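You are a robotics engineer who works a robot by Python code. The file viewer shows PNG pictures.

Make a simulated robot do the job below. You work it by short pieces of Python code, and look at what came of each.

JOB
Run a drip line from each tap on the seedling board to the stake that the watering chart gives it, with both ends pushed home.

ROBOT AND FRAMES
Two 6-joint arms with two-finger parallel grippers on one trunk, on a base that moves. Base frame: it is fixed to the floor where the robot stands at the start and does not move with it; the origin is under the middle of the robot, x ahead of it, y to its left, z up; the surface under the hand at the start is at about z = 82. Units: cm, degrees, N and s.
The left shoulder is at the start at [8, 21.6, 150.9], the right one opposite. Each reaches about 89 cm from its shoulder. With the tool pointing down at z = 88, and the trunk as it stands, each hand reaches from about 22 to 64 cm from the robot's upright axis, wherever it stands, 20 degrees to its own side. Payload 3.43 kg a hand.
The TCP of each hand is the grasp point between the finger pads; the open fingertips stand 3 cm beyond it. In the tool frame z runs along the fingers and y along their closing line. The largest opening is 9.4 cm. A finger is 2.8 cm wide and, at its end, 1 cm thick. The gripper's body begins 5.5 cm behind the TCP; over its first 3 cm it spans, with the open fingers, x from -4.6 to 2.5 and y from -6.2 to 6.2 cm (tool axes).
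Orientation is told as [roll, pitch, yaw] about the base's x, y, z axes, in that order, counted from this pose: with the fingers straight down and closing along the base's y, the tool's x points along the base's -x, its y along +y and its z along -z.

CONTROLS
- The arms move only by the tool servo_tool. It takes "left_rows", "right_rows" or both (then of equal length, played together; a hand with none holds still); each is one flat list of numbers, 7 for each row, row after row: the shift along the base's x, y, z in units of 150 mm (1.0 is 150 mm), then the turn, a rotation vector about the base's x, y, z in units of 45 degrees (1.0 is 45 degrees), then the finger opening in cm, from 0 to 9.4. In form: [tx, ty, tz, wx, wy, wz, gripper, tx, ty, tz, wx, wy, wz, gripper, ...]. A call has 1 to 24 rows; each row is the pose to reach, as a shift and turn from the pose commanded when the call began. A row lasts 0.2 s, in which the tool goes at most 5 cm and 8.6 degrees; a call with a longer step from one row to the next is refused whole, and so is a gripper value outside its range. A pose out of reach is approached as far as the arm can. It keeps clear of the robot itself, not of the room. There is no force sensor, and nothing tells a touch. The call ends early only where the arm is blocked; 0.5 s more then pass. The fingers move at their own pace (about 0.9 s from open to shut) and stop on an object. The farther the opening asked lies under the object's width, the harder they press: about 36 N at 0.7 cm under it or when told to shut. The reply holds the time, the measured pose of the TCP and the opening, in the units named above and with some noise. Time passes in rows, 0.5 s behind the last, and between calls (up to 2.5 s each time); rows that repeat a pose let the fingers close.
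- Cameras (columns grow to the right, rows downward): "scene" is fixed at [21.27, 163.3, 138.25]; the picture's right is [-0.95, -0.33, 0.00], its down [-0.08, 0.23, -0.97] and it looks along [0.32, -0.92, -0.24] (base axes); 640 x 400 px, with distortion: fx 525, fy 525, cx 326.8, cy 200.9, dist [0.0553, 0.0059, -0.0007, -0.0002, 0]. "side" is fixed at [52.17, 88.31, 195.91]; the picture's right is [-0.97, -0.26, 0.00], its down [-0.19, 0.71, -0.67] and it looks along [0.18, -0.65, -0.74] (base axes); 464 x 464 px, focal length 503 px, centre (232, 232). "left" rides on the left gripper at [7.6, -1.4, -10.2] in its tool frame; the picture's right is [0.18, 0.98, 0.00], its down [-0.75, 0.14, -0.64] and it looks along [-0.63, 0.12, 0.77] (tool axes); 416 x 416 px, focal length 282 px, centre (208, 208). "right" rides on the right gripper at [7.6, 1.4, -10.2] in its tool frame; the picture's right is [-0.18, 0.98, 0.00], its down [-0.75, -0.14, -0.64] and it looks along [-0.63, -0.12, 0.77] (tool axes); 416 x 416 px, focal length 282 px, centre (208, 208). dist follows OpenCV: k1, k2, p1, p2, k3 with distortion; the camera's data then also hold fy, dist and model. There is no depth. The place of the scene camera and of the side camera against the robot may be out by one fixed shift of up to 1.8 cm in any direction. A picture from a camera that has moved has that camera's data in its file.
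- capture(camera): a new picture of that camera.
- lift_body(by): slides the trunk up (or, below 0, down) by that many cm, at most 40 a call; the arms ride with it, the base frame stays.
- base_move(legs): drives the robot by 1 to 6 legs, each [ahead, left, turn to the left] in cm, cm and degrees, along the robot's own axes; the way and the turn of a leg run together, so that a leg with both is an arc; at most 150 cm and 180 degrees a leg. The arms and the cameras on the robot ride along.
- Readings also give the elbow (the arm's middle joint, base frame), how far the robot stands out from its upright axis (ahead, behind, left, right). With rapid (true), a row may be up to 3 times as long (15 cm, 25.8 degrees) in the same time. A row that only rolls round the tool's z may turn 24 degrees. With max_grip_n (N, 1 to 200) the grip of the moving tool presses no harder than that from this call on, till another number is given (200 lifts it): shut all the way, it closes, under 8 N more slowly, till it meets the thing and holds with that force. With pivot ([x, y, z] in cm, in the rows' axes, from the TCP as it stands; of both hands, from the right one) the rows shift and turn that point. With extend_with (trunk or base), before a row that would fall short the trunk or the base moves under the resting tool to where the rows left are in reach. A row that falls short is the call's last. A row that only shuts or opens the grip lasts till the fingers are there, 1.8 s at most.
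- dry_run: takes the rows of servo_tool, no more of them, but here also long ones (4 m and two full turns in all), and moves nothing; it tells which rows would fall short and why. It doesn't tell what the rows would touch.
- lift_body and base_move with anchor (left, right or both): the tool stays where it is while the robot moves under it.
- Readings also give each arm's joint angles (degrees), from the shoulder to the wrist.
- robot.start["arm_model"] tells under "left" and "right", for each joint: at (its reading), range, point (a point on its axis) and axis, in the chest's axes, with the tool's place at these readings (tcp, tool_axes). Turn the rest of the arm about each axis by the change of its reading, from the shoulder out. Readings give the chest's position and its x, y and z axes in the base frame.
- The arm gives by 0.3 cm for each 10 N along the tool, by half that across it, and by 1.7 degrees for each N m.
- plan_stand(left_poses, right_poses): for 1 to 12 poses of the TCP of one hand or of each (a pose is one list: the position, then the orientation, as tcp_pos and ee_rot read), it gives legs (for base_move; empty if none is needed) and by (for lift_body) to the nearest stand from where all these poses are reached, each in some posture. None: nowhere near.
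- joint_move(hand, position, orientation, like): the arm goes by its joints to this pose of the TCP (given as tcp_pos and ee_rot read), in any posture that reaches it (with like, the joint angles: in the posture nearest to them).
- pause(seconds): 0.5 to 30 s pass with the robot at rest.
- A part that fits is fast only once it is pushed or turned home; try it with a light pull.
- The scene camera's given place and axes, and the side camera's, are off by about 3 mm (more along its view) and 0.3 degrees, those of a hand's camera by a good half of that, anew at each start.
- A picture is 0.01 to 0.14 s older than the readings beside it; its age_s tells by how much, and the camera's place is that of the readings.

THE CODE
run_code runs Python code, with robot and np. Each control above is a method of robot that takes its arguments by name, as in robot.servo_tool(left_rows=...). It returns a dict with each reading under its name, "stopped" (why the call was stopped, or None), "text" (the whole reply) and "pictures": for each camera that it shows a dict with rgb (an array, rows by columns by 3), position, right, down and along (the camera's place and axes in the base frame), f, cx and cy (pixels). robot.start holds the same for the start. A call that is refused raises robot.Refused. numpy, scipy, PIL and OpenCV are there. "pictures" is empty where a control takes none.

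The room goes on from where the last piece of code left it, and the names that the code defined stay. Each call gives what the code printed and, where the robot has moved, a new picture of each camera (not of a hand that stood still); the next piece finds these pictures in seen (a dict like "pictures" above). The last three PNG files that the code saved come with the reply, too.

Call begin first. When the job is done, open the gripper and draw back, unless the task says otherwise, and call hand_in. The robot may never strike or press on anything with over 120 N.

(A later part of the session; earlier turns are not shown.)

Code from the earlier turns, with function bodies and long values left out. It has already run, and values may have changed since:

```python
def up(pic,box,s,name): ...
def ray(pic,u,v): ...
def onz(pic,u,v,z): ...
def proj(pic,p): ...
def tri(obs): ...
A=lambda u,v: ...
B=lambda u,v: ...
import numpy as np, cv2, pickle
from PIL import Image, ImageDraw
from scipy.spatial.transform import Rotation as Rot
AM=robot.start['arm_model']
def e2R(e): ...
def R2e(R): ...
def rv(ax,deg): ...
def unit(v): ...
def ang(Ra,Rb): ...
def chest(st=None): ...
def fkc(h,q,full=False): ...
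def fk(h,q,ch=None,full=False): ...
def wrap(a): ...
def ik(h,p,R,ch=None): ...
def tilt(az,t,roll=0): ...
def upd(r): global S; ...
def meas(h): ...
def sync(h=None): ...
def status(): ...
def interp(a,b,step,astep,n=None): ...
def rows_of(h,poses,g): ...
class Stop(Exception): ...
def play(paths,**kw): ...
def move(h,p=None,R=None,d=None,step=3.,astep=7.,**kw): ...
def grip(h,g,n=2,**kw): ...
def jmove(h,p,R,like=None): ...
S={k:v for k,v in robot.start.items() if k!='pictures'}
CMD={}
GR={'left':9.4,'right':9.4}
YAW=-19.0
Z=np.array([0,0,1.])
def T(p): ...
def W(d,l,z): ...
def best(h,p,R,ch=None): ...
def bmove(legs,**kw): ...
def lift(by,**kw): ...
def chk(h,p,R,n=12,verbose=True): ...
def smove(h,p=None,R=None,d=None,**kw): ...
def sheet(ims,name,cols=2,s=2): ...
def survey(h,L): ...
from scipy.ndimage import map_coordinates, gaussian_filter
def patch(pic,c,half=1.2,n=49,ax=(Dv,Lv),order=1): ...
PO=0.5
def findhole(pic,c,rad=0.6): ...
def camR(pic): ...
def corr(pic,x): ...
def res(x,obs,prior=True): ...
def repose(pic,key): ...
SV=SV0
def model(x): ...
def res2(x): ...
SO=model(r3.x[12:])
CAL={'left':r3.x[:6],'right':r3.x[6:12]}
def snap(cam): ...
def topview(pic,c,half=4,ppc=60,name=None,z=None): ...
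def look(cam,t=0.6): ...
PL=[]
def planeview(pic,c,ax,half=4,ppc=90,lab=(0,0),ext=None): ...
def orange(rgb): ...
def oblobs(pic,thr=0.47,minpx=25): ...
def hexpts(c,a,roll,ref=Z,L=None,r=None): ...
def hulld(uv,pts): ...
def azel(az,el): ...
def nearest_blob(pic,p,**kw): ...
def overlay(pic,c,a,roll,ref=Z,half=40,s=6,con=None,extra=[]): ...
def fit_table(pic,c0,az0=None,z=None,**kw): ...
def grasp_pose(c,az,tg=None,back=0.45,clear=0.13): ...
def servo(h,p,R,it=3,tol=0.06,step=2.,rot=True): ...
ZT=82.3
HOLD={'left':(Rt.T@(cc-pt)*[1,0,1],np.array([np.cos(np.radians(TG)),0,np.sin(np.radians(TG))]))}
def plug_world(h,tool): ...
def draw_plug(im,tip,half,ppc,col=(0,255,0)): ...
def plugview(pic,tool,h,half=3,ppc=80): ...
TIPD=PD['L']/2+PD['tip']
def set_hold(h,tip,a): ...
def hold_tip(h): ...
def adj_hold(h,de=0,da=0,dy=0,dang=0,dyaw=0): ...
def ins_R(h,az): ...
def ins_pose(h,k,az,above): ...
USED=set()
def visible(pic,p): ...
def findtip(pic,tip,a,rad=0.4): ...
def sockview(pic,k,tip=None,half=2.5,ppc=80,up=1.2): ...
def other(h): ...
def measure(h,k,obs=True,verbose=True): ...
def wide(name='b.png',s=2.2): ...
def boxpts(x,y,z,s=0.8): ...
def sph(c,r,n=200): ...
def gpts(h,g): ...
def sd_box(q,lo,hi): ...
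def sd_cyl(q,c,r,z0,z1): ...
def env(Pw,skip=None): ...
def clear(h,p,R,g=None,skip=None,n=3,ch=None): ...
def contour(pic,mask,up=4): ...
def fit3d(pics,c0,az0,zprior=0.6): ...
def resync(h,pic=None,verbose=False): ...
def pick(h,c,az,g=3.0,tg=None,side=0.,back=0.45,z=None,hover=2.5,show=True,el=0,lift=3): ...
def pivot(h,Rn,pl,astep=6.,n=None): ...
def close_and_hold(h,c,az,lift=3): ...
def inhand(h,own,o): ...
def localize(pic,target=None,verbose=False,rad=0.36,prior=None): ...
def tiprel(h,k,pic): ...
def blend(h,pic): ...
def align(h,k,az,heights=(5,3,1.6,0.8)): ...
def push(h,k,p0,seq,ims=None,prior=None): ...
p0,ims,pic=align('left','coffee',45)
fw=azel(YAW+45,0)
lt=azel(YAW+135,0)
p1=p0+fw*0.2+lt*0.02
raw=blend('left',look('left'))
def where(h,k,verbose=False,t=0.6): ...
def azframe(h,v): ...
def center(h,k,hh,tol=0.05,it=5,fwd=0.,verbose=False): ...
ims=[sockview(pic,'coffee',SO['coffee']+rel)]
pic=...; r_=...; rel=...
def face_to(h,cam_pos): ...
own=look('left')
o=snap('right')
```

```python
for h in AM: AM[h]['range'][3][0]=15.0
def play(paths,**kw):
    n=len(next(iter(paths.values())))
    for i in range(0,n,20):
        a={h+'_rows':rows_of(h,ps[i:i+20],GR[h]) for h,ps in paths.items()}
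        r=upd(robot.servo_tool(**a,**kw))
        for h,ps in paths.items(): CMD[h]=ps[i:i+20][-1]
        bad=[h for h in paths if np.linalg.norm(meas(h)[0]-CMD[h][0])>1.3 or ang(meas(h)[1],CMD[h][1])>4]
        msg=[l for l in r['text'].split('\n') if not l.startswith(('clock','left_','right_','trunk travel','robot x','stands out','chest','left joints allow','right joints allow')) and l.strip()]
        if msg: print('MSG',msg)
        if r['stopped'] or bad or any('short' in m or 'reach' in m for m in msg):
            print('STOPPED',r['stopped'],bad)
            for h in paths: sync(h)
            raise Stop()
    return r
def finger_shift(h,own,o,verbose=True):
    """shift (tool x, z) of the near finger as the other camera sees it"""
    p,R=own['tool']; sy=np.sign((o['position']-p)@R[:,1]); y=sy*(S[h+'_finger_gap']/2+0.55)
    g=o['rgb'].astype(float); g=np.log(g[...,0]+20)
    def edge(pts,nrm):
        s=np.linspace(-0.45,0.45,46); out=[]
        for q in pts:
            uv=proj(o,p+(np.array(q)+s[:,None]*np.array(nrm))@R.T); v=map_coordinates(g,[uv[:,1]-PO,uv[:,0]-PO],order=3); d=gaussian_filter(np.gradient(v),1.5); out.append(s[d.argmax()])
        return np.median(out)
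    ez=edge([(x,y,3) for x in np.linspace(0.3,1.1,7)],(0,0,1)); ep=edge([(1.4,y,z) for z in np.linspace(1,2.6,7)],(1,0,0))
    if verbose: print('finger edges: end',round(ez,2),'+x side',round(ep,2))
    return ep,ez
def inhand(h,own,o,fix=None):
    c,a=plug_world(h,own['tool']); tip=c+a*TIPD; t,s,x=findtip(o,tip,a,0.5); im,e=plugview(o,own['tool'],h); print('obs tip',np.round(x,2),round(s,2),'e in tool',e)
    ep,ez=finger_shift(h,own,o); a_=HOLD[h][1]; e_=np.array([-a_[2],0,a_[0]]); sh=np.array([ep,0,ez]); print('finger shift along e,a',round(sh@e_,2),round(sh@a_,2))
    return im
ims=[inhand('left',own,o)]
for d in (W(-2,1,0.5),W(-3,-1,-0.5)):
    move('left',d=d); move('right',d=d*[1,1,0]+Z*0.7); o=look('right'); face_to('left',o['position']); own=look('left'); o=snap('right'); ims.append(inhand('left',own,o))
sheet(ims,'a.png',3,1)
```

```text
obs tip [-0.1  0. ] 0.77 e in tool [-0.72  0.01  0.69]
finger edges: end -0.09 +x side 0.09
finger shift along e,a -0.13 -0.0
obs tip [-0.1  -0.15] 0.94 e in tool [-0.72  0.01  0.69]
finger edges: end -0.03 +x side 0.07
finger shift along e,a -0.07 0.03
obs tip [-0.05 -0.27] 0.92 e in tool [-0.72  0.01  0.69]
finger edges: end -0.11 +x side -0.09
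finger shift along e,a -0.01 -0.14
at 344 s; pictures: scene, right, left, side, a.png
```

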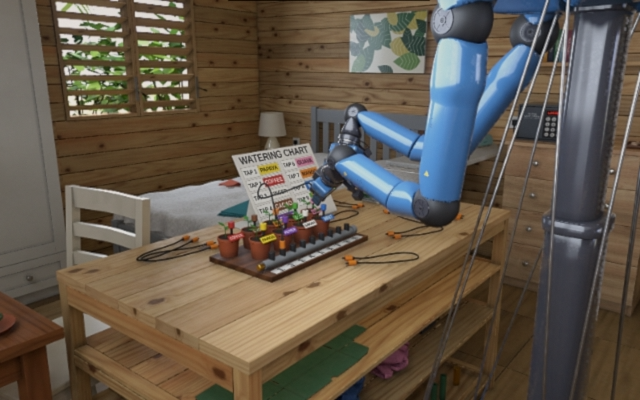

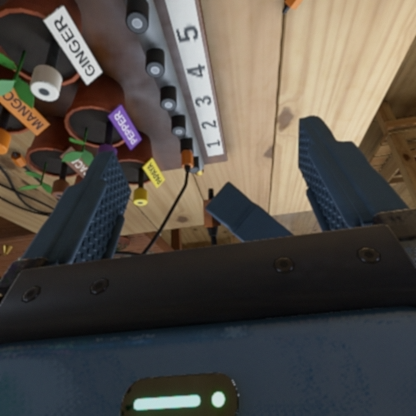

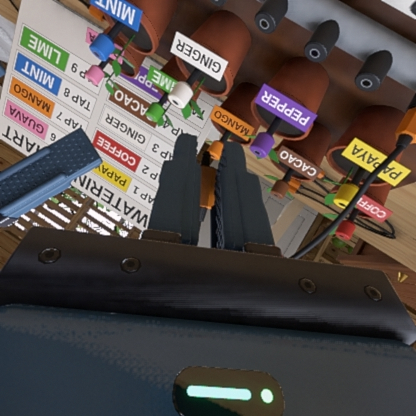

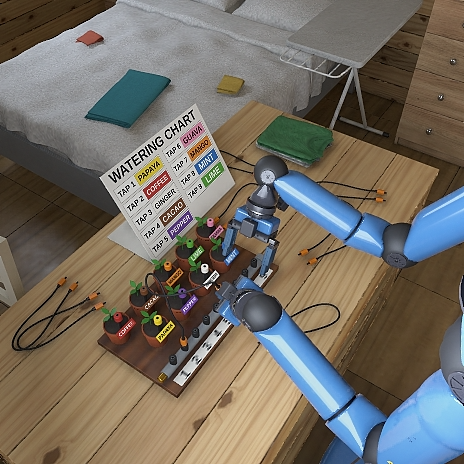

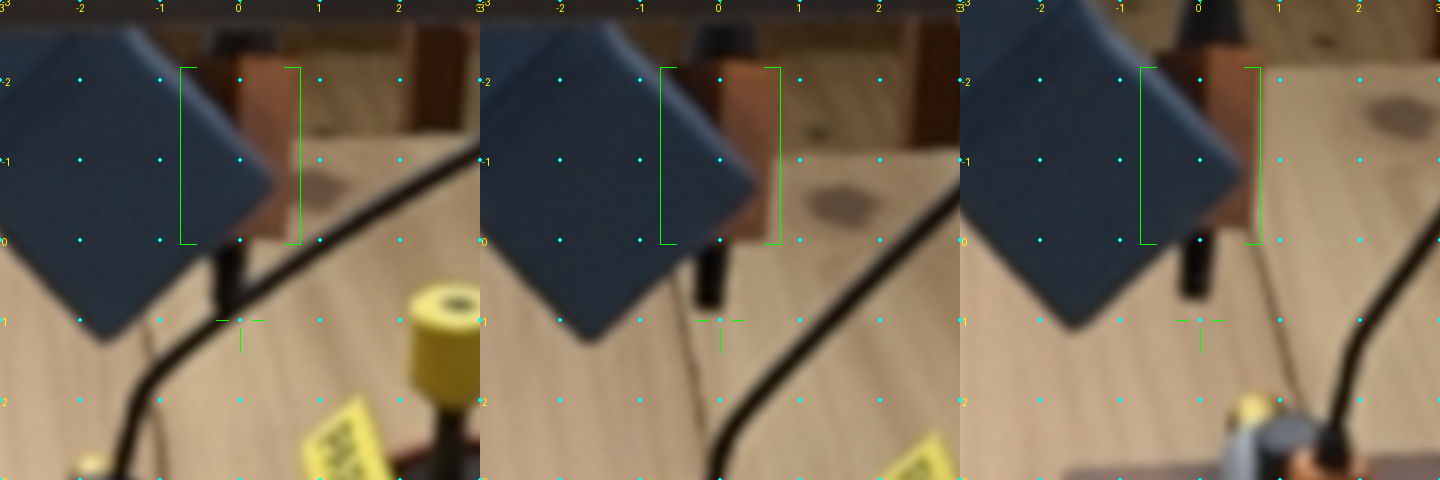

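```python
adj_hold('left',de=-0.04,da=-0.07,dang=-3); print(HOLD,hold_tip('left'))
smove('right',W(54,12,104),tilt(YAW+50,35,0))
smove('left',W(62,44,104),ins_R('left',30))
bmove([[5,0,0]]); resync('left'); resync('right')
smove('left',W(75,48,104),ins_R('left',45),step=2.5)
p,R=ins_pose('left','coffee',45,-2); print(ik('left',p,R)[0],clear('left',*ins_pose('left','coffee',45,-1),skip='coffee'))
smove('left',ins_pose('left','coffee',45,5)[0],R,step=2.5); resync('left')
smove('left',ins_pose('left','coffee',45,1.2)[0],step=1.5)
rel,pic=center('left','coffee',0.3)
ims=[sockview(pic,'coffee',SO['coffee']+rel)]
for dz in (-0.4,-0.4):
    r_=move('left',d=Z*dz,step=0.3); rel,pic,obs=where('left','coffee'); print(dz,azframe('left',rel),[o[0] for o in obs]); ims.append(sockview(pic,'coffee',SO['coffee']+rel))
sheet(ims,'a.png',4,1)
```

```text
{'left': (array([-1.32,  0.02,  2.37]), array([0.73, 0.  , 0.69]))} [0.16 0.02 3.78]
base [21.39, 35.24, -18.9] [ 8.75 40.28  0.  ]
(array([ -15.83,   34.07,    0.  ,   44.4 ,  133.57,   61.01, -102.11]), np.float64(29.397561689260513)) [(0.7, 'cam', 'pepper'), (1.0, 'finger', 'pot coffee'), (2.6, 'cam', 'pot pepper')]
 fwd,left,up [-0.09  0.06  1.21] ['papaya', 'cacao']
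 fwd,left,up [-0.06  0.03  0.26] ['papaya', 'cacao']
 fwd,left,up [ 0.   -0.01  0.29] ['papaya', 'cacao']
-0.4 [ 0.04 -0.01 -0.04] ['papaya', 'cacao']
-0.4 [ 0.06  0.01 -0.04] ['papaya', 'cacao']
at 362 s; pictures: scene, right, left, side, a.png
```

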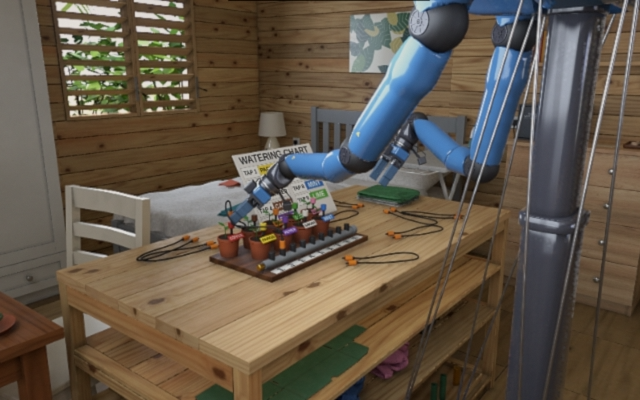

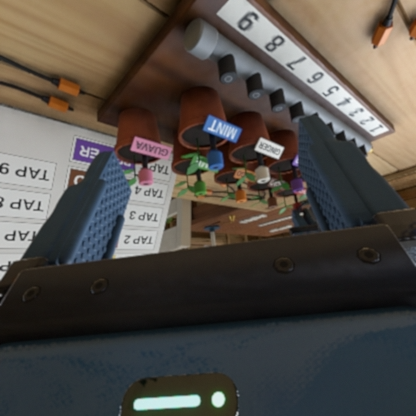

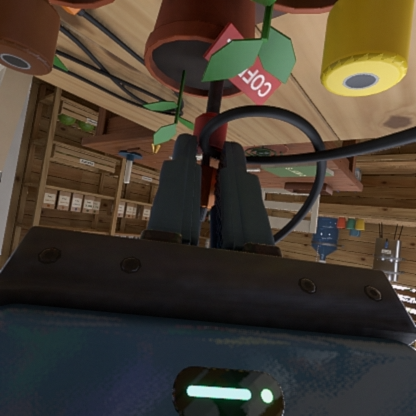

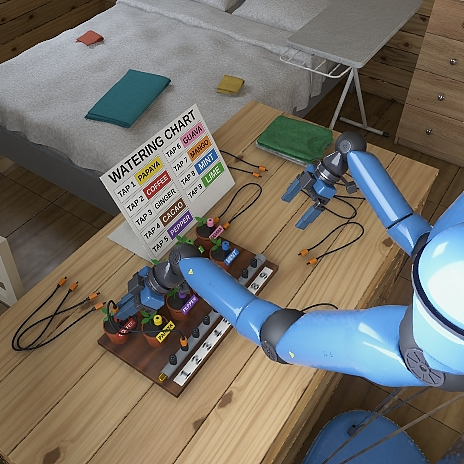

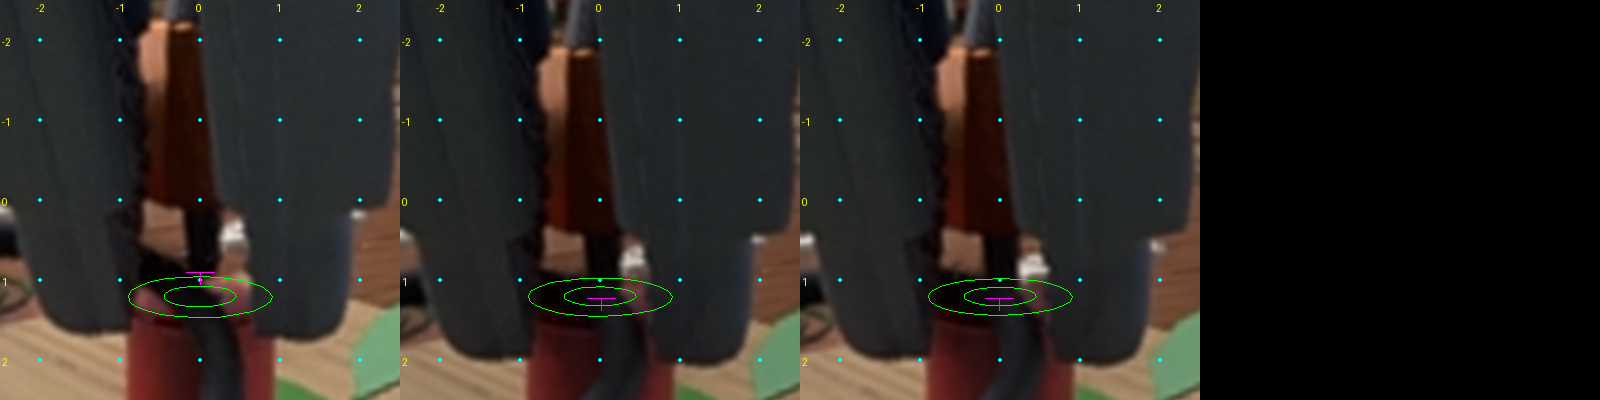

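```python
a=snap('left'); move('left',d=Z*1); move('left',d=Z*3,step=1); b=resync('left',verbose=True)
sc=Image.fromarray(snap('scene')['rgb']).crop((200,180,320,280)).resize((600,500),Image.BICUBIC)
sheet([Image.fromarray(x['rgb']).crop((130,30,416,268)).rotate(180).resize((600,500),Image.BICUBIC) for x in (a,b)]+[sc],'a.png',3,1)
```

```text
resync left [ 0.07  0.06 -0.12] 0.22
at 365 s; pictures: scene, left, side, a.png
```

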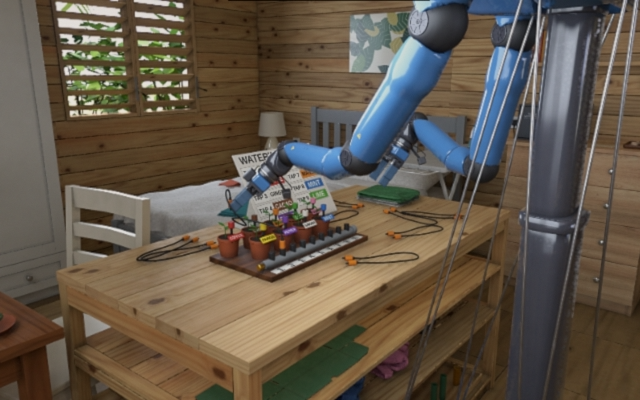

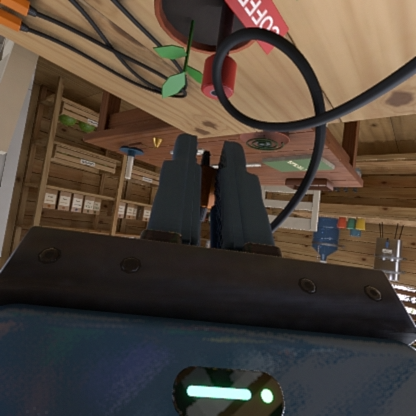

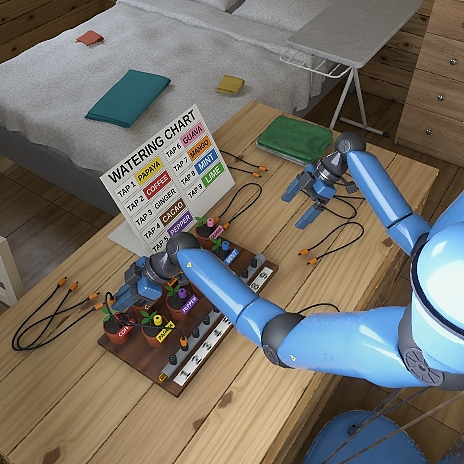

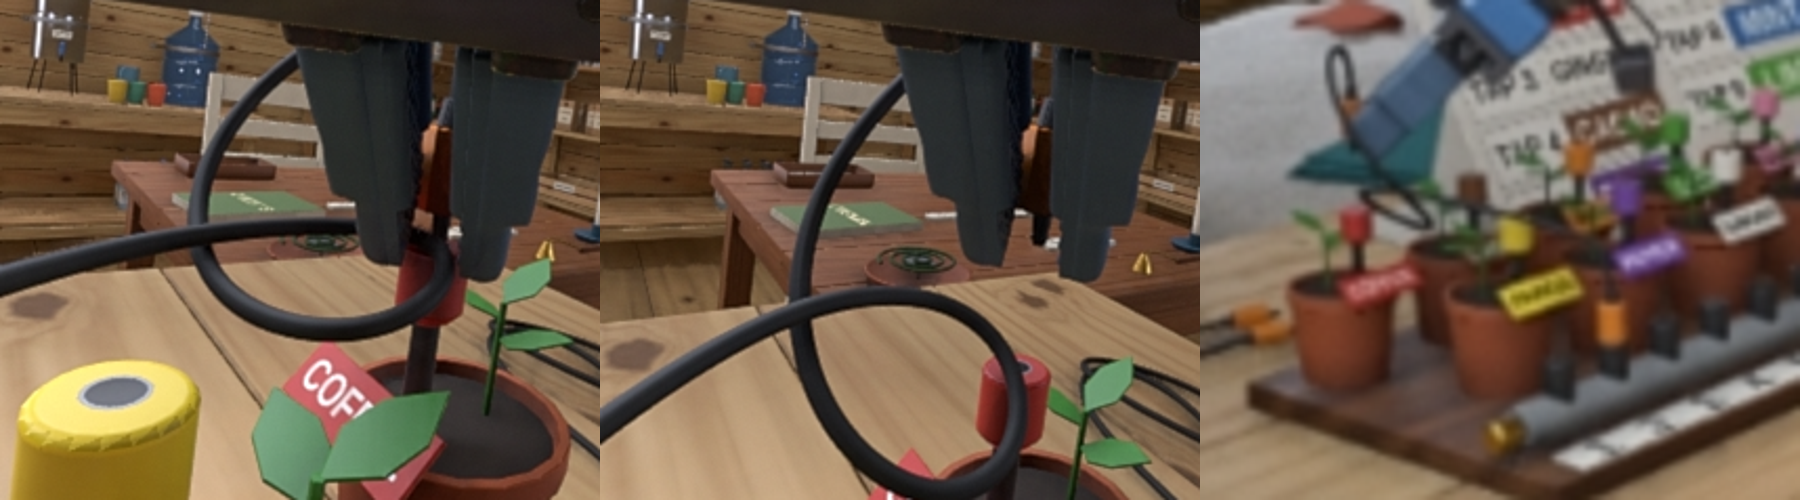

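```python
smove('left',ins_pose('left','coffee',50,4)[0]+W(1,7,0),ins_R('left',50),step=1.5); a=look('left')
smove('left',ins_pose('left','coffee',50,2.5)[0]+W(1,7,0),step=1.5)
smove('left',ins_pose('left','coffee',50,2.5)[0],step=1); b=resync('left')
sheet([Image.fromarray(x['rgb']).crop((100,0,416,250)).rotate(180).resize((632,500),Image.BICUBIC) for x in (a,b)],'a.png',2,0.8)
```

```text
at 371 s; pictures: scene, left, side, a.png
```

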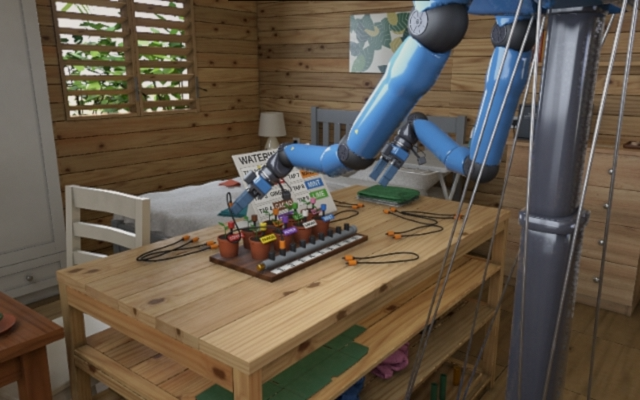

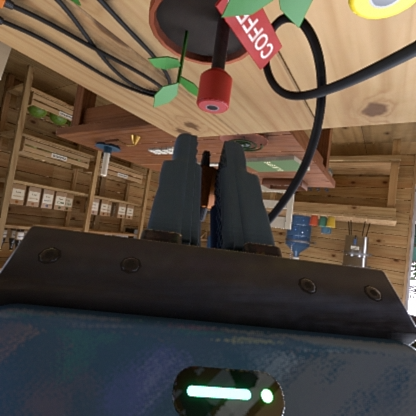

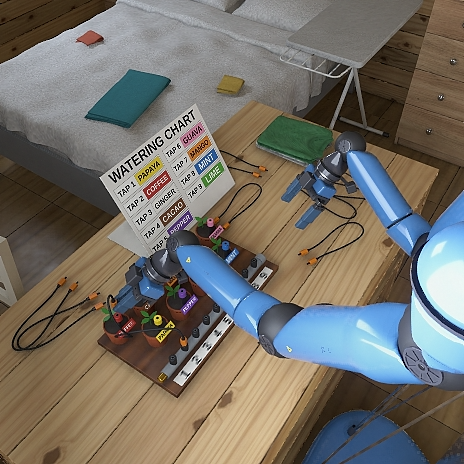

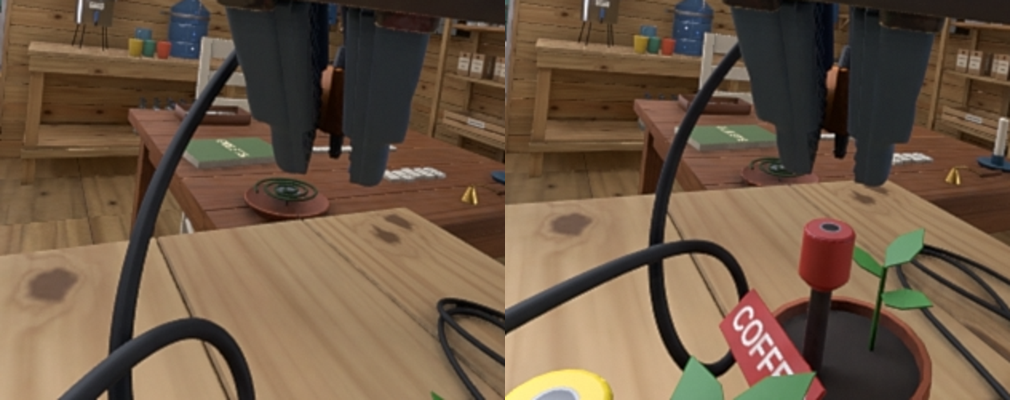

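```python
smove('left',ins_pose('left','coffee',50,1.0)[0],step=1)
rel,pic=center('left','coffee',0.3)
ims=[sockview(pic,'coffee',SO['coffee']+rel)]
for dz in (-0.4,-0.4,-0.3):
    r_=move('left',d=Z*dz,step=0.3); rel,pic,obs=where('left','coffee'); print(dz,azframe('left',rel),[o[0] for o in obs],round(ang(meas('left')[1],CMD['left'][1]),2)); ims.append(sockview(pic,'coffee',SO['coffee']+rel))
    if dz==-0.4 and len(ims)==3 and rel[2]>-0.15: break
sheet(ims,'a.png',4,1)
```

```text
fwd,left,up [-0.19 -0.01  1.  ] ['papaya', 'coffee', 'cacao']
 fwd,left,up [ 0.04 -0.05  0.29] ['papaya', 'coffee', 'cacao']
 fwd,left,up [ 0.04 -0.04  0.29] ['papaya', 'coffee', 'cacao']
 fwd,left,up [-0.03  0.03  0.34] ['papaya', 'coffee', 'cacao']
-0.4 [ 0.05  0.03 -0.07] ['papaya', 'cacao'] 0.32
-0.4 [ 0.06  0.03 -0.31] ['papaya', 'cacao'] 0.53
-0.3 [ 0.06  0.03 -0.41] ['papaya', 'cacao'] 0.83
at 380 s; pictures: scene, left, side, a.png
```

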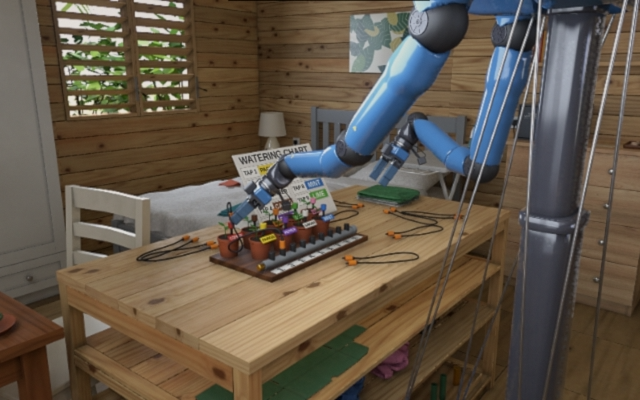

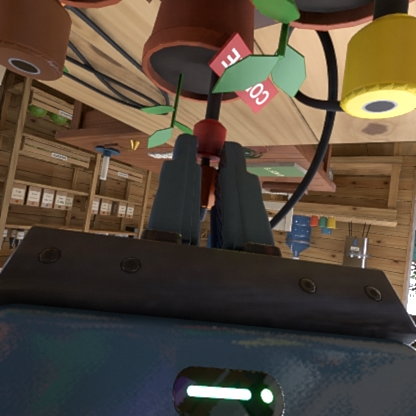

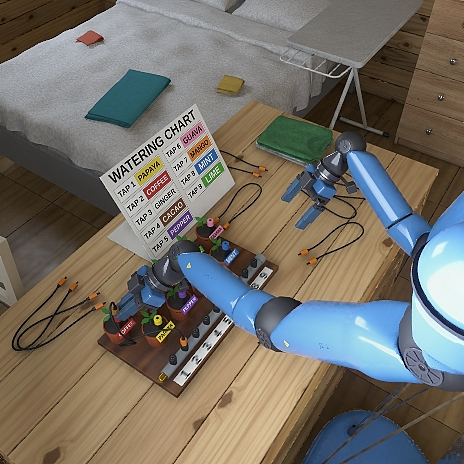

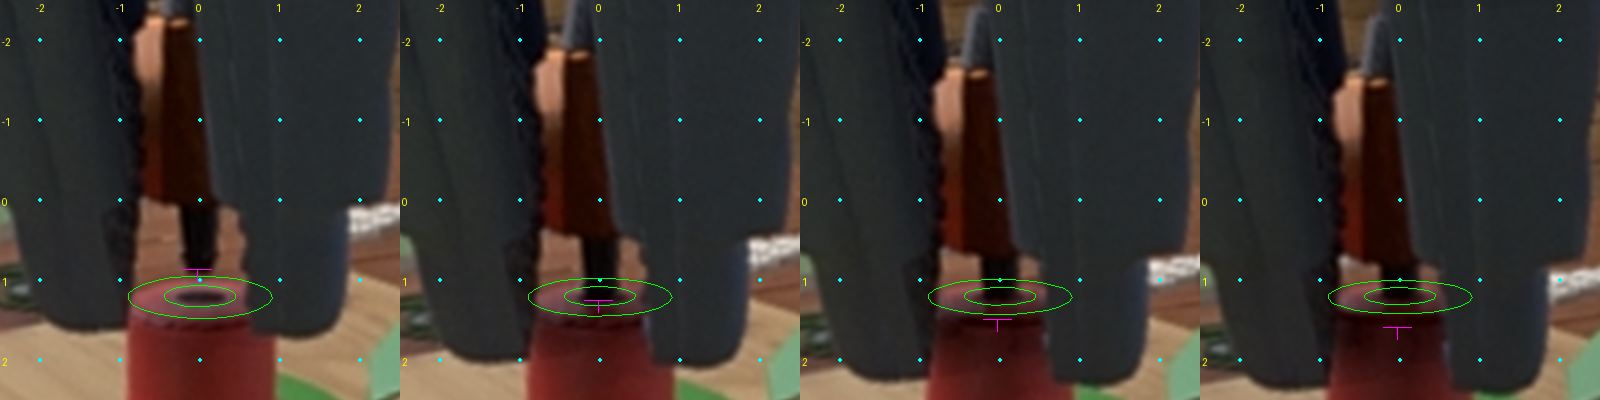

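```python
zc=-0.76
ims=[]
def rep(h,k,tag=''):
    rel,pic,obs=where(h,k); print(tag,azframe(h,rel),[o[0] for o in obs],'ang',round(ang(meas(h)[1],CMD[h][1]),2),'gap',S[h+'_finger_gap']); ims.append(sockview(pic,k,SO[k]+rel)); return rel
move('left',d=-Z*0.3,step=.3); zc-=0.3; rel=rep('left','coffee',zc)
move('left',d=Z*(rel[2]-zc-0.03),step=.3); rel=rep('left','coffee','unloaded')
grip('left',1.7,n=2); rep('left','coffee','loose')
move('left',d=Z*0.75,step=.3); rep('left','coffee','raised')
sheet(ims,'a.png',4,1)
```

```text
-1.06 [ 0.06  0.02 -0.43] ['papaya', 'cacao'] ang 1.11 gap 1.26
unloaded [ 0.06  0.03 -0.43] ['papaya', 'cacao'] ang 0.41 gap 1.26
loose [-0.18  0.07 -0.52] ['papaya', 'cacao'] ang 0.13 gap 1.69
raised [-0.23  0.08  0.26] ['papaya', 'cacao'] ang 0.13 gap 1.69
at 386 s; pictures: scene, left, side, a.png
```

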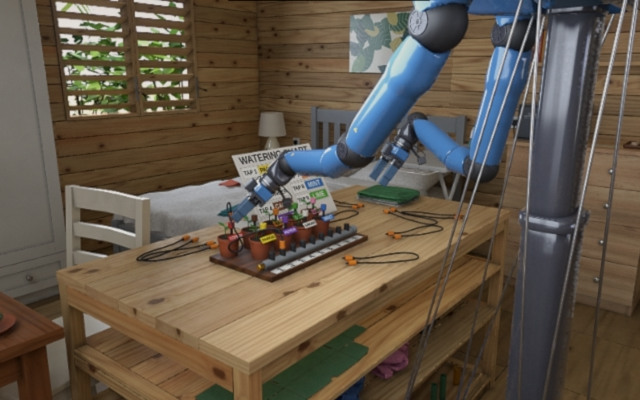

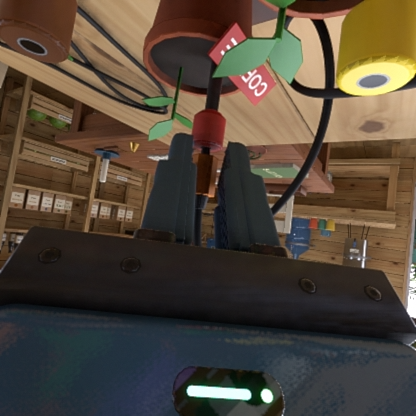

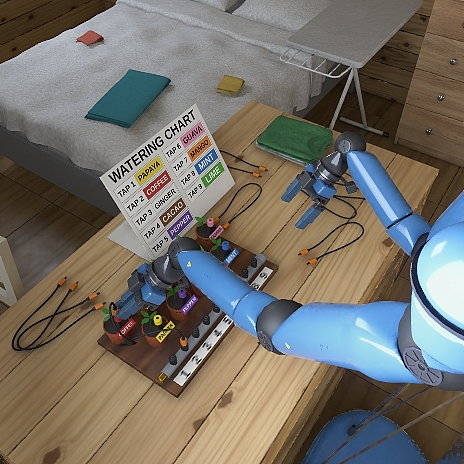

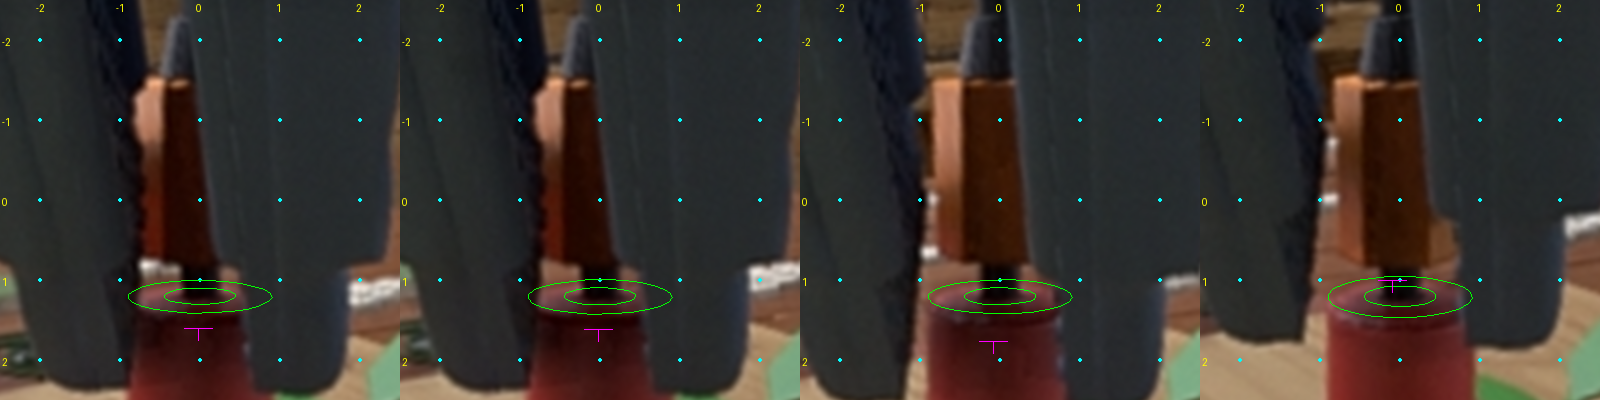

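```python
ims=[]
f=unit(CMD['left'][1][:,2]*[1,1,0]); l=np.cross(Z,f)
move('left',d=f*0.28-l*0.08+Z*0.1,step=.3); rel,pic,obs=where('left','coffee'); print(azframe('left',rel))
grip('left',0,n=3); rel,pic,obs=where('left','coffee'); print(azframe('left',rel),S['left_finger_gap'])
set_hold('left',pic['tool'][1].T@(SO['coffee']-Z*0.43-pic['tool'][0]),pic['tool'][1].T@-Z); print(HOLD)
zc=-0.43; rep('left','coffee','regrip')
for z in (-1.1,-1.5,-1.8):
    move('left',d=Z*(z-zc),step=.3); zc=z; rel=rep('left','coffee',zc)
sheet(ims,'a.png',4,1)
```

```text
[ 0.04 -0.01  0.29]
[0.17 0.05 0.34] 1.25
{'left': (array([-0.65, -0.03,  2.78]), array([0.73, 0.  , 0.69]))}
regrip [ 0.   -0.   -0.43] ['papaya', 'cacao'] ang 0.09 gap 1.25
-1.1 [-0.   -0.02 -0.56] ['papaya', 'cacao'] ang 0.7 gap 1.24
-1.5 [-0.   -0.02 -0.99] ['papaya', 'cacao'] ang 0.61 gap 1.24
-1.8 [ 0.01 -0.03 -0.99] ['papaya', 'cacao'] ang 1.1 gap 1.24
at 393 s; pictures: scene, left, side, a.png
```

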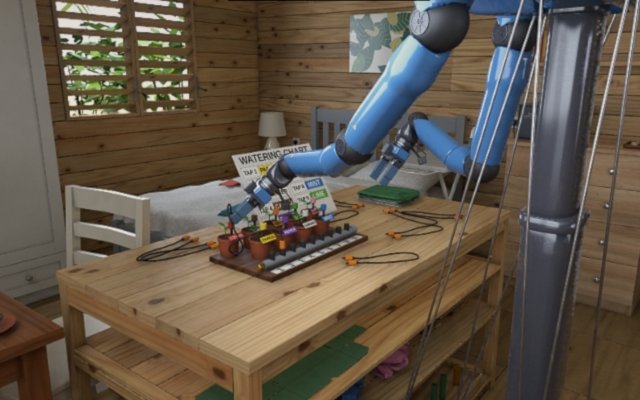

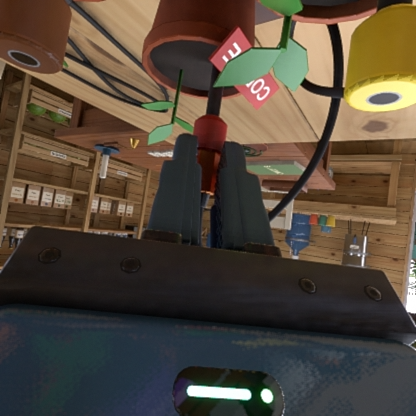

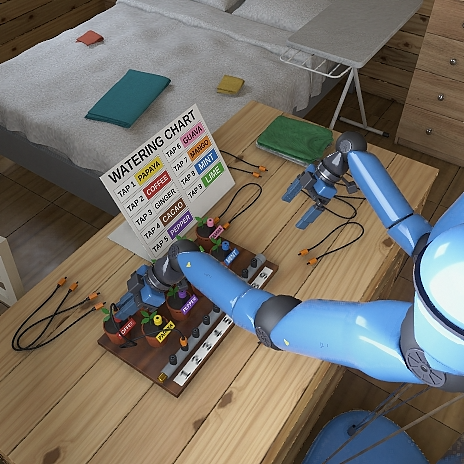

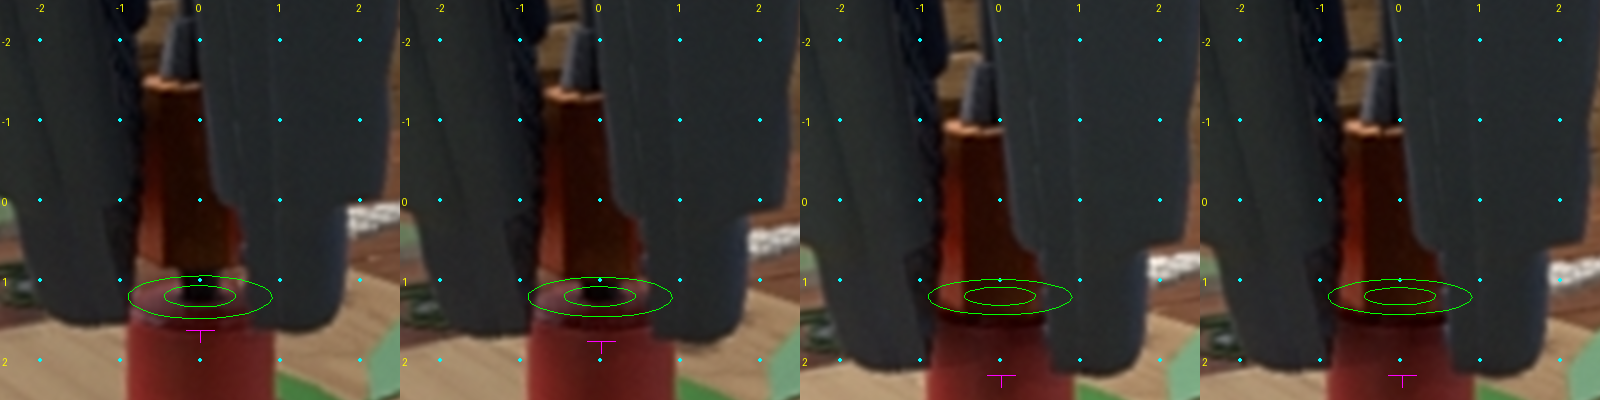

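```python
ims=[]
move('left',d=Z*(-0.72-zc),step=.4); zc=-0.72; rep('left','coffee','pull')
move('left',d=Z*(-1.0-zc),step=.4); USED.add('coffee')
grip('left',3.0,n=2); R=CMD['left'][1]; move('left',d=-R[:,2]*4,step=1.5); pic=localize(look('left'))[0]; ims.append(sockview(pic,'coffee'))
smove('left',d=W(-10,-12,5),step=2.5); g=look('left')
smove('left',W(50,50,108),tilt(YAW+10,35,0)); g=resync('left')
ims.append(Image.fromarray(g['rgb']).rotate(180))
sheet(ims,'a.png',3,1); wide()
```

```text
pull [-0.01 -0.02 -0.99] ['papaya', 'cacao'] ang 0.34 gap 1.24
at 404 s; pictures: scene, left, side, a.png, b.png
```

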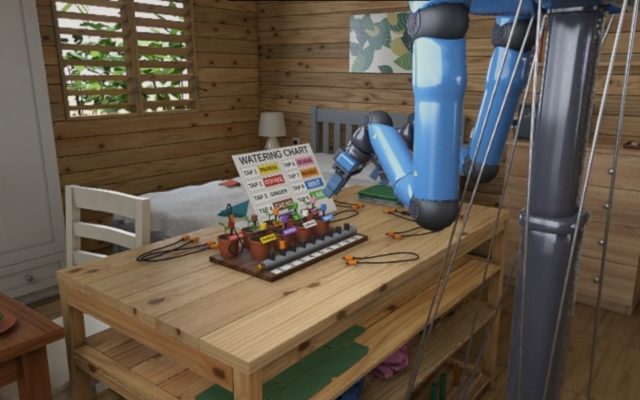

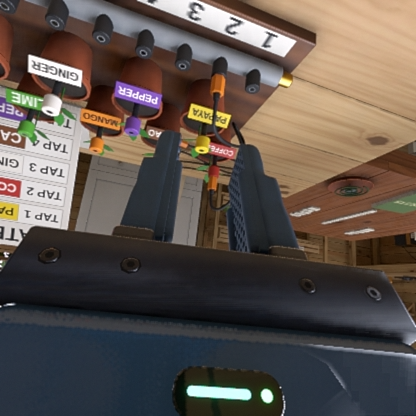

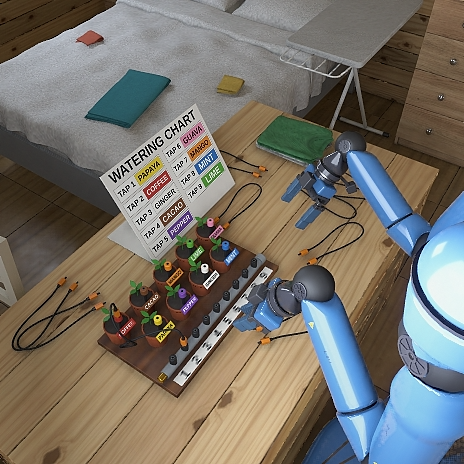

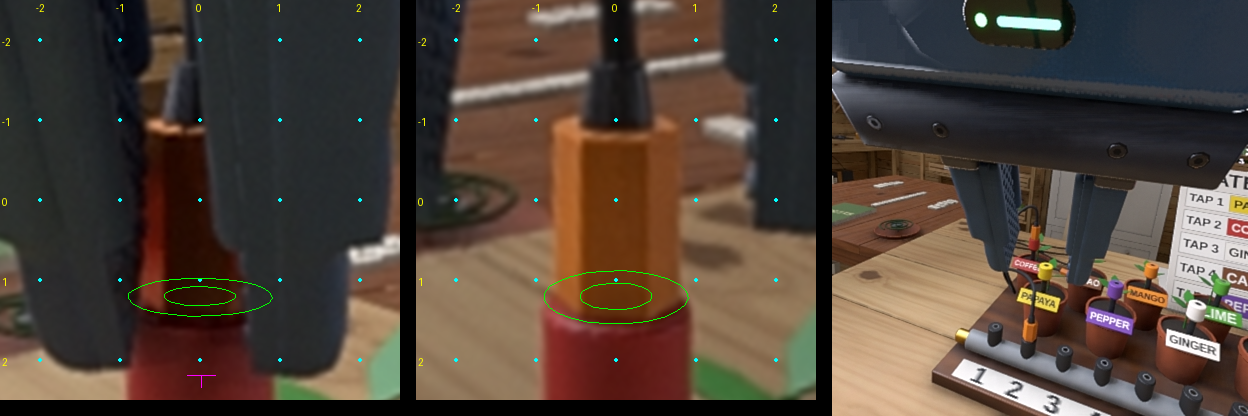

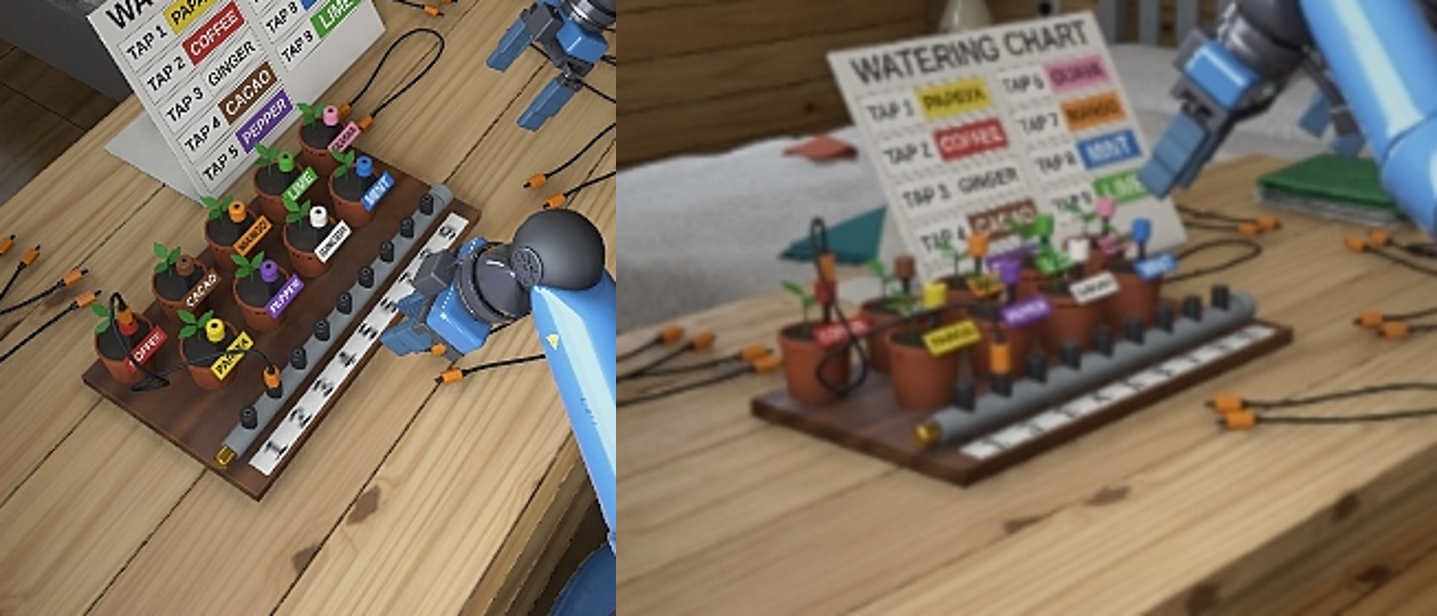

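```python
P1=fit_table(PL[0] if False else corr(SV['left'][6],CAL['left']),W(53.7,38.5,83),YAW+40); print(T(P1[0]),P1[1]-YAW)
P2=fit_table(corr(SV['left'][6],CAL['left']),W(50.6,41.1,83),YAW+40); print(T(P2[0]),P2[1]-YAW)
def track(h,poses,q0,ch=None):
    q=np.array(q0,float); worst=99; big=0; qs=[]
    for p,R in poses:
        s=ik(h,p,R,ch)
        if not s: return -99,999,qs
        q2,m=min(s,key=lambda t:np.abs(t[0]-q).sum()); big=max(big,np.abs(q2-q).max()); q=q2; worst=min(worst,m); qs.append(q)
    return round(float(worst),1),round(float(big),1),qs
def turn_path(Ra,Rb,a,ca,cb,pl,sense=0,sched=(1,1)):
    """carry the plug (tool point pl, tool axis a) from Ra to Rb by a swing and a yaw; sense adds whole turns"""
    wa,wb=Ra@a,Rb@a; ax=np.cross(wa,wb); sw=np.degrees(np.arctan2(np.linalg.norm(ax),wa@wb)); ax=unit(ax) if sw>1e-3 else Z
    Rs=rv(ax,sw)@Ra; w=Rot.from_matrix(Rb@Rs.T).as_rotvec(); dl=np.degrees(w@-wb)+360*sense
    n=int(max(np.hypot(abs(dl),sw)*max(sched)/6.0,np.linalg.norm(cb-ca)/2.2,1))+2; out=[]
    f=lambda t,k:1-(1-t)**k
    for t in np.linspace(0,1,n+1)[1:]:
        R=rv(-wb,dl*f(t,sched[0]))@rv(ax,sw*f(t,sched[1]))@Ra; out.append((ca+(cb-ca)*t-R@pl,R))
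    return out,dl
def best_turn(h,Ra,Rb,a,ca,cb,pl,q0,ch=None):
    res_=[]
    for sense in (0,1,-1):
        for sched in ((1,1),(2,1),(1,2)):
            path,dl=turn_path(Ra,Rb,a,ca,cb,pl,sense,sched)
            if abs(dl)>300: continue
            w,b,qs=track(h,path,q0,ch)
            if b<30: res_.append((w,round(dl),sched,path,qs[-1]))
    return sorted(res_,key=lambda t:-t[0])
A0=np.array([0.69,0,0.72]); C0=np.array([-0.75,0,2.9])
def options(h,c,az,az_end,cend,ch=None,daz=(0,-8,8)):
    for d in daz:
        p,R=grasp_pose(c,az+d)
        for q,m in ik(h,p,R,ch):
            if m<1: continue
            w,b,qs=track(h,interp((p,R),(p+Z*12,R),2,5),q,ch)
            r=best_turn(h,R,tilt(YAW+az_end,43.8,0),A0,p+Z*12+R@C0,cend,C0,qs[-1],ch) if b<30 else []
            print(h,'daz',d,np.round(q),'m',round(m),w,[(x[0],x[1],x[2]) for x in r[:2]])
for hz in (0,3.6):
    ch=(chest()[0]+Z*hz,chest()[1]); print('trunk',hz)
    for Pp in (P1,P2):
        options('right',Pp[0],Pp[1],45,W(60,28,100),ch); options('left',Pp[0],Pp[1],0,W(56,52,99),ch)
```

```text
[54.1  37.34 83.  ] 49.60040500593905
[51.05 39.86 83.  ] 49.62676305517115
trunk 0
right daz 0 [-11. -10.   0.  84.  46. -41. 115.] m 56 37.1 [(4.7, 175, (1, 2)), (1.9, 175, (1, 1))]
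right daz 0 [ -11.  -10.    0.   84. -134.   41.  -65.] m 30 18.1 []
right daz -8 [-16. -12.   0.  86.  38. -33. 130.] m 42 25.5 [(4.4, 184, (1, 2)), (2.2, 184, (1, 1))]
right daz -8 [ -16.  -12.    0.   86. -142.   33.  -50.] m 22 9.2 []
right daz 8 [ -8.  -8.   0.  82.  50. -49. 105.] m 58 39.5 [(4.8, 167, (1, 2)), (1.5, 167, (1, 1))]
right daz 8 [  -8.   -8.    0.   82. -130.   49.  -75.] m 34 24.2 []
left daz 0 [-55.  26.   0.  37. 132.  83. 120.] m 22 12.8 []
left daz 0 [-55.  26.   0.  37. -48. -83. -60.] m 22 12.8 [(3.8, 130, (1, 2)), (-0.9, 130, (1, 1))]
left daz -8 [-56.  20.   0.  47. 130.  81. 112.] m 32 17.4 [(-16.0, -222, (1, 2))]
left daz -8 [-56.  20.   0.  47. -50. -81. -68.] m 32 17.4 [(4.6, 138, (1, 2)), (-0.1, 138, (1, 1))]
right daz 0 [-19. -14.   0.  87.  42. -36. 122.] m 50 31.7 [(3.9, 175, (1, 2)), (1.5, 175, (1, 1))]
right daz 0 [ -19.  -14.    0.   87. -138.   36.  -58.] m 26 13.5 []
right daz -8 [-24. -15.   0.  89.  30. -28. 142.] m 30 16.2 [(3.6, 184, (1, 2)), (1.8, 184, (1, 1))]
right daz -8 [ -24.  -15.    0.   89. -150.   28.  -38.] m 14 2.3 []
right daz 8 [-14. -12.   0.  86.  49. -45. 110.] m 54 36.1 [(4.1, 167, (1, 2)), (1.1, 167, (1, 1))]
right daz 8 [ -14.  -12.    0.   86. -131.   45.  -70.] m 33 21.2 []
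left daz 0 [-57.  17.   0.  52. 133.  88. 116.] m 27 10.1 []
left daz 0 [-57.  17.   0.  52. -47. -88. -64.] m 27 10.1 [(2.0, 130, (1, 2)), (-2.5, 130, (1, 1))]
left daz -8 [-58.  12.   0.  59. 131.  85. 110.] m 30 14.9 [(-16.0, -222, (1, 2))]
left daz -8 [-58.  12.   0.  59. -49. -85. -70.] m 30 14.9 [(3.0, 138, (1, 2)), (-1.6, 138, (1, 1))]
left daz 8 [-56.  22.   0.  44. 135.  91. 123.] m 24 5.8 []
left daz 8 [-56.  22.   0.  44. -45. -91. -57.] m 24 5.8 [(0.7, 122, (1, 2)), (-3.5, 122, (1, 1))]
trunk 3.6
right daz 0 [-11.  -8.   0.  75.  53. -36. 106.] m 58 43.2 [(10.9, 175, (1, 2)), (8.0, 175, (1, 1))]
right daz 0 [ -11.   -8.    0.   75. -127.   36.  -74.] m 37 20.7 []
right daz -8 [-16. -10.   0.  77.  46. -28. 121.] m 51 29.3 [(10.6, 184, (1, 2)), (8.3, 184, (1, 1))]
right daz -8 [ -16.  -10.    0.   77. -134.   28.  -59.] m 30 11.7 []
right daz 8 [ -8.  -5.   0.  72.  56. -45.  97.] m 57 46.3 [(11.0, 167, (1, 2)), (7.6, 167, (1, 1))]
right daz 8 [  -8.   -5.    0.   72. -124.   45.  -83.] m 40 26.4 []
left daz -8 [-56.  28.   0.  25. 127.  72. 123.] m 10 21.8 [(-16.0, -222, (1, 2))]
left daz -8 [-56.  28.   0.  25. -53. -72. -57.] m 10 21.8 [(10.7, 138, (1, 2)), (5.9, 138, (1, 1))]
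right daz 0 [-19. -11.   0.  78.  50. -31. 114.] m 55 36.0 [(10.1, 175, (1, 2)), (7.7, 175, (1, 1))]
right daz 0 [ -19.  -11.    0.   78. -130.   31.  -66.] m 34 16.1 []
right daz -8 [-24. -13.   0.  79.  38. -22. 133.] m 39 19.2 [(9.8, 184, (1, 2)), (8.0, 184, (1, 1))]
right daz -8 [ -24.  -13.    0.   79. -142.   22.  -47.] m 22 4.5 []
right daz 8 [-14.  -9.   0.  76.  55. -40. 102.] m 57 42.9 [(10.3, 167, (1, 2)), (7.2, 167, (1, 1))]
right daz 8 [ -14.   -9.    0.   76. -125.   40.  -78.] m 39 23.7 []
left daz 0 [-57.  23.   0.  35. 132.  81. 125.] m 20 14.5 []
left daz 0 [-57.  23.   0.  35. -48. -81. -55.] m 20 14.5 [(8.0, 130, (1, 2)), (3.5, 130, (1, 1))]
left daz -8 [-58.  16.   0.  45. 129.  78. 118.] m 30 19.2 [(-16.0, -222, (1, 2))]
left daz -8 [-58.  16.   0.  45. -51. -78. -62.] m 30 19.2 [(9.2, 138, (1, 2)), (4.4, 138, (1, 1))]
at 404 s; pictures: none, as the robot has not moved
```

```python
def qnow(h): return np.array(S[h+'_joint angles'],float)
def jpath(h,p,R,q=None,flip=False):
    q0=qnow(h); s=[x for x in ik(h,p,R) if (x[0][5]>0)==(q0[5]>0)]
    if not s or s[0][1]<0: raise Exception(f'no solution {ik(h,p,R)}')
    q1=s[0][0]; q0=min(ik(h,*CMD[h]) or [(q0,0)],key=lambda t:np.abs(t[0]-q0).sum())[0]
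    dense=[fk(h,q0+(q1-q0)*t) for t in np.linspace(0,1,241)]; out=[]; last=dense[0]
    for i in range(1,241):
        if i==240 or np.linalg.norm(dense[i+1][0]-last[0])>3.2 or ang(dense[i+1][1],last[1])>7.5: out.append(dense[i]); last=dense[i]
    out[-1]=(np.array(p,float),R); return out
def hands_gap(h,p,R):
    o=other(h); po,Ro=CMD[o]; a=np.concatenate([v[::7] for v in gpts(h,GR[h]).values()])@R.T+p; b=np.concatenate([v[::7] for v in gpts(o,GR[o]).values()])@Ro.T+po
    from scipy.spatial import cKDTree
    J=fk(o,qnow(o),None,True)[2]; b=np.r_[b,np.concatenate([sph(J[3]+(J[5]-J[3])*t,6.5-1.5*t,60) for t in np.linspace(0,1,8)])]
    s=ik(h,p,R)
    if s: J=fk(h,s[0][0],None,True)[2]; a=np.r_[a,np.concatenate([sph(J[3]+(J[5]-J[3])*t,6.5-1.5*t,60) for t in np.linspace(0,1,8)])]
    return cKDTree(b).query(a)[0].min()
def pathcheck(h,path,lim=1.0,every=2):
    ps=path[::every]+[path[-1]]; c=min((clear(h,p,R,n=1)[0] for p,R in ps),key=lambda t:t[0]); g=min(hands_gap(h,p,R) for p,R in ps)
    zmin=min((p+R@np.array([s,0,3]))[2] for p,R in ps for s in (-1.4,1.4))
    print(h,'path: clear',c,'hands',round(g,1),'tip z min',round(zmin,1))
    if c[0]<lim or g<1.5 or zmin<ZT+0.5: raise Exception('path too close')
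def jgo(h,p,R,**kw):
    path=jpath(h,p,R); pathcheck(h,path,**kw); return play({h:path})
def carry(h,Rb,cb,want=None,lim=1.0):
    p,R=CMD[h]; c,a=HOLD[h]; r=best_turn(h,R,Rb,a,p+R@c,np.array(cb,float),c,qnow(h))
    if want is not None: r=[x for x in r if abs(x[1]-want)<90]
    print([(x[0],x[1],x[2]) for x in r[:3]])
    if not r or r[0][0]<0: raise Exception('no turn')
    pathcheck(h,r[0][3],lim); play({h:r[0][3]}); return r[0][1]
smove('left',W(54,68,108),tilt(YAW,35,0))
lift(2); resync('left'); resync('right')
p,R=grasp_pose(P2[0],P2[1]); smove('right',W(56,24,108),tilt(YAW+50,35,0)); jgo('right',p+Z*14,R)
pick('right',P2[0],P2[1]);
```

```text
right path: clear (12.3, 'finger', 6) hands 23.1 tip z min 96.4
hover fit [51.43 39.52 83.  ] 50.2
clear [(3.1, 'body', 'table'), (5.3, 'finger', 'board'), (7.3, 'wrist', 'table')]
down err [-0.59  0.05  0.15] 0.07 -1.4
gap 1.44 1.44 tip found [-0.07  0.08] 0.74
hold (array([-0.6 ,  0.07,  3.14]), array([0.64, 0.  , 0.77]))
at 427 s; pictures: scene, right, left, side, a.png
```

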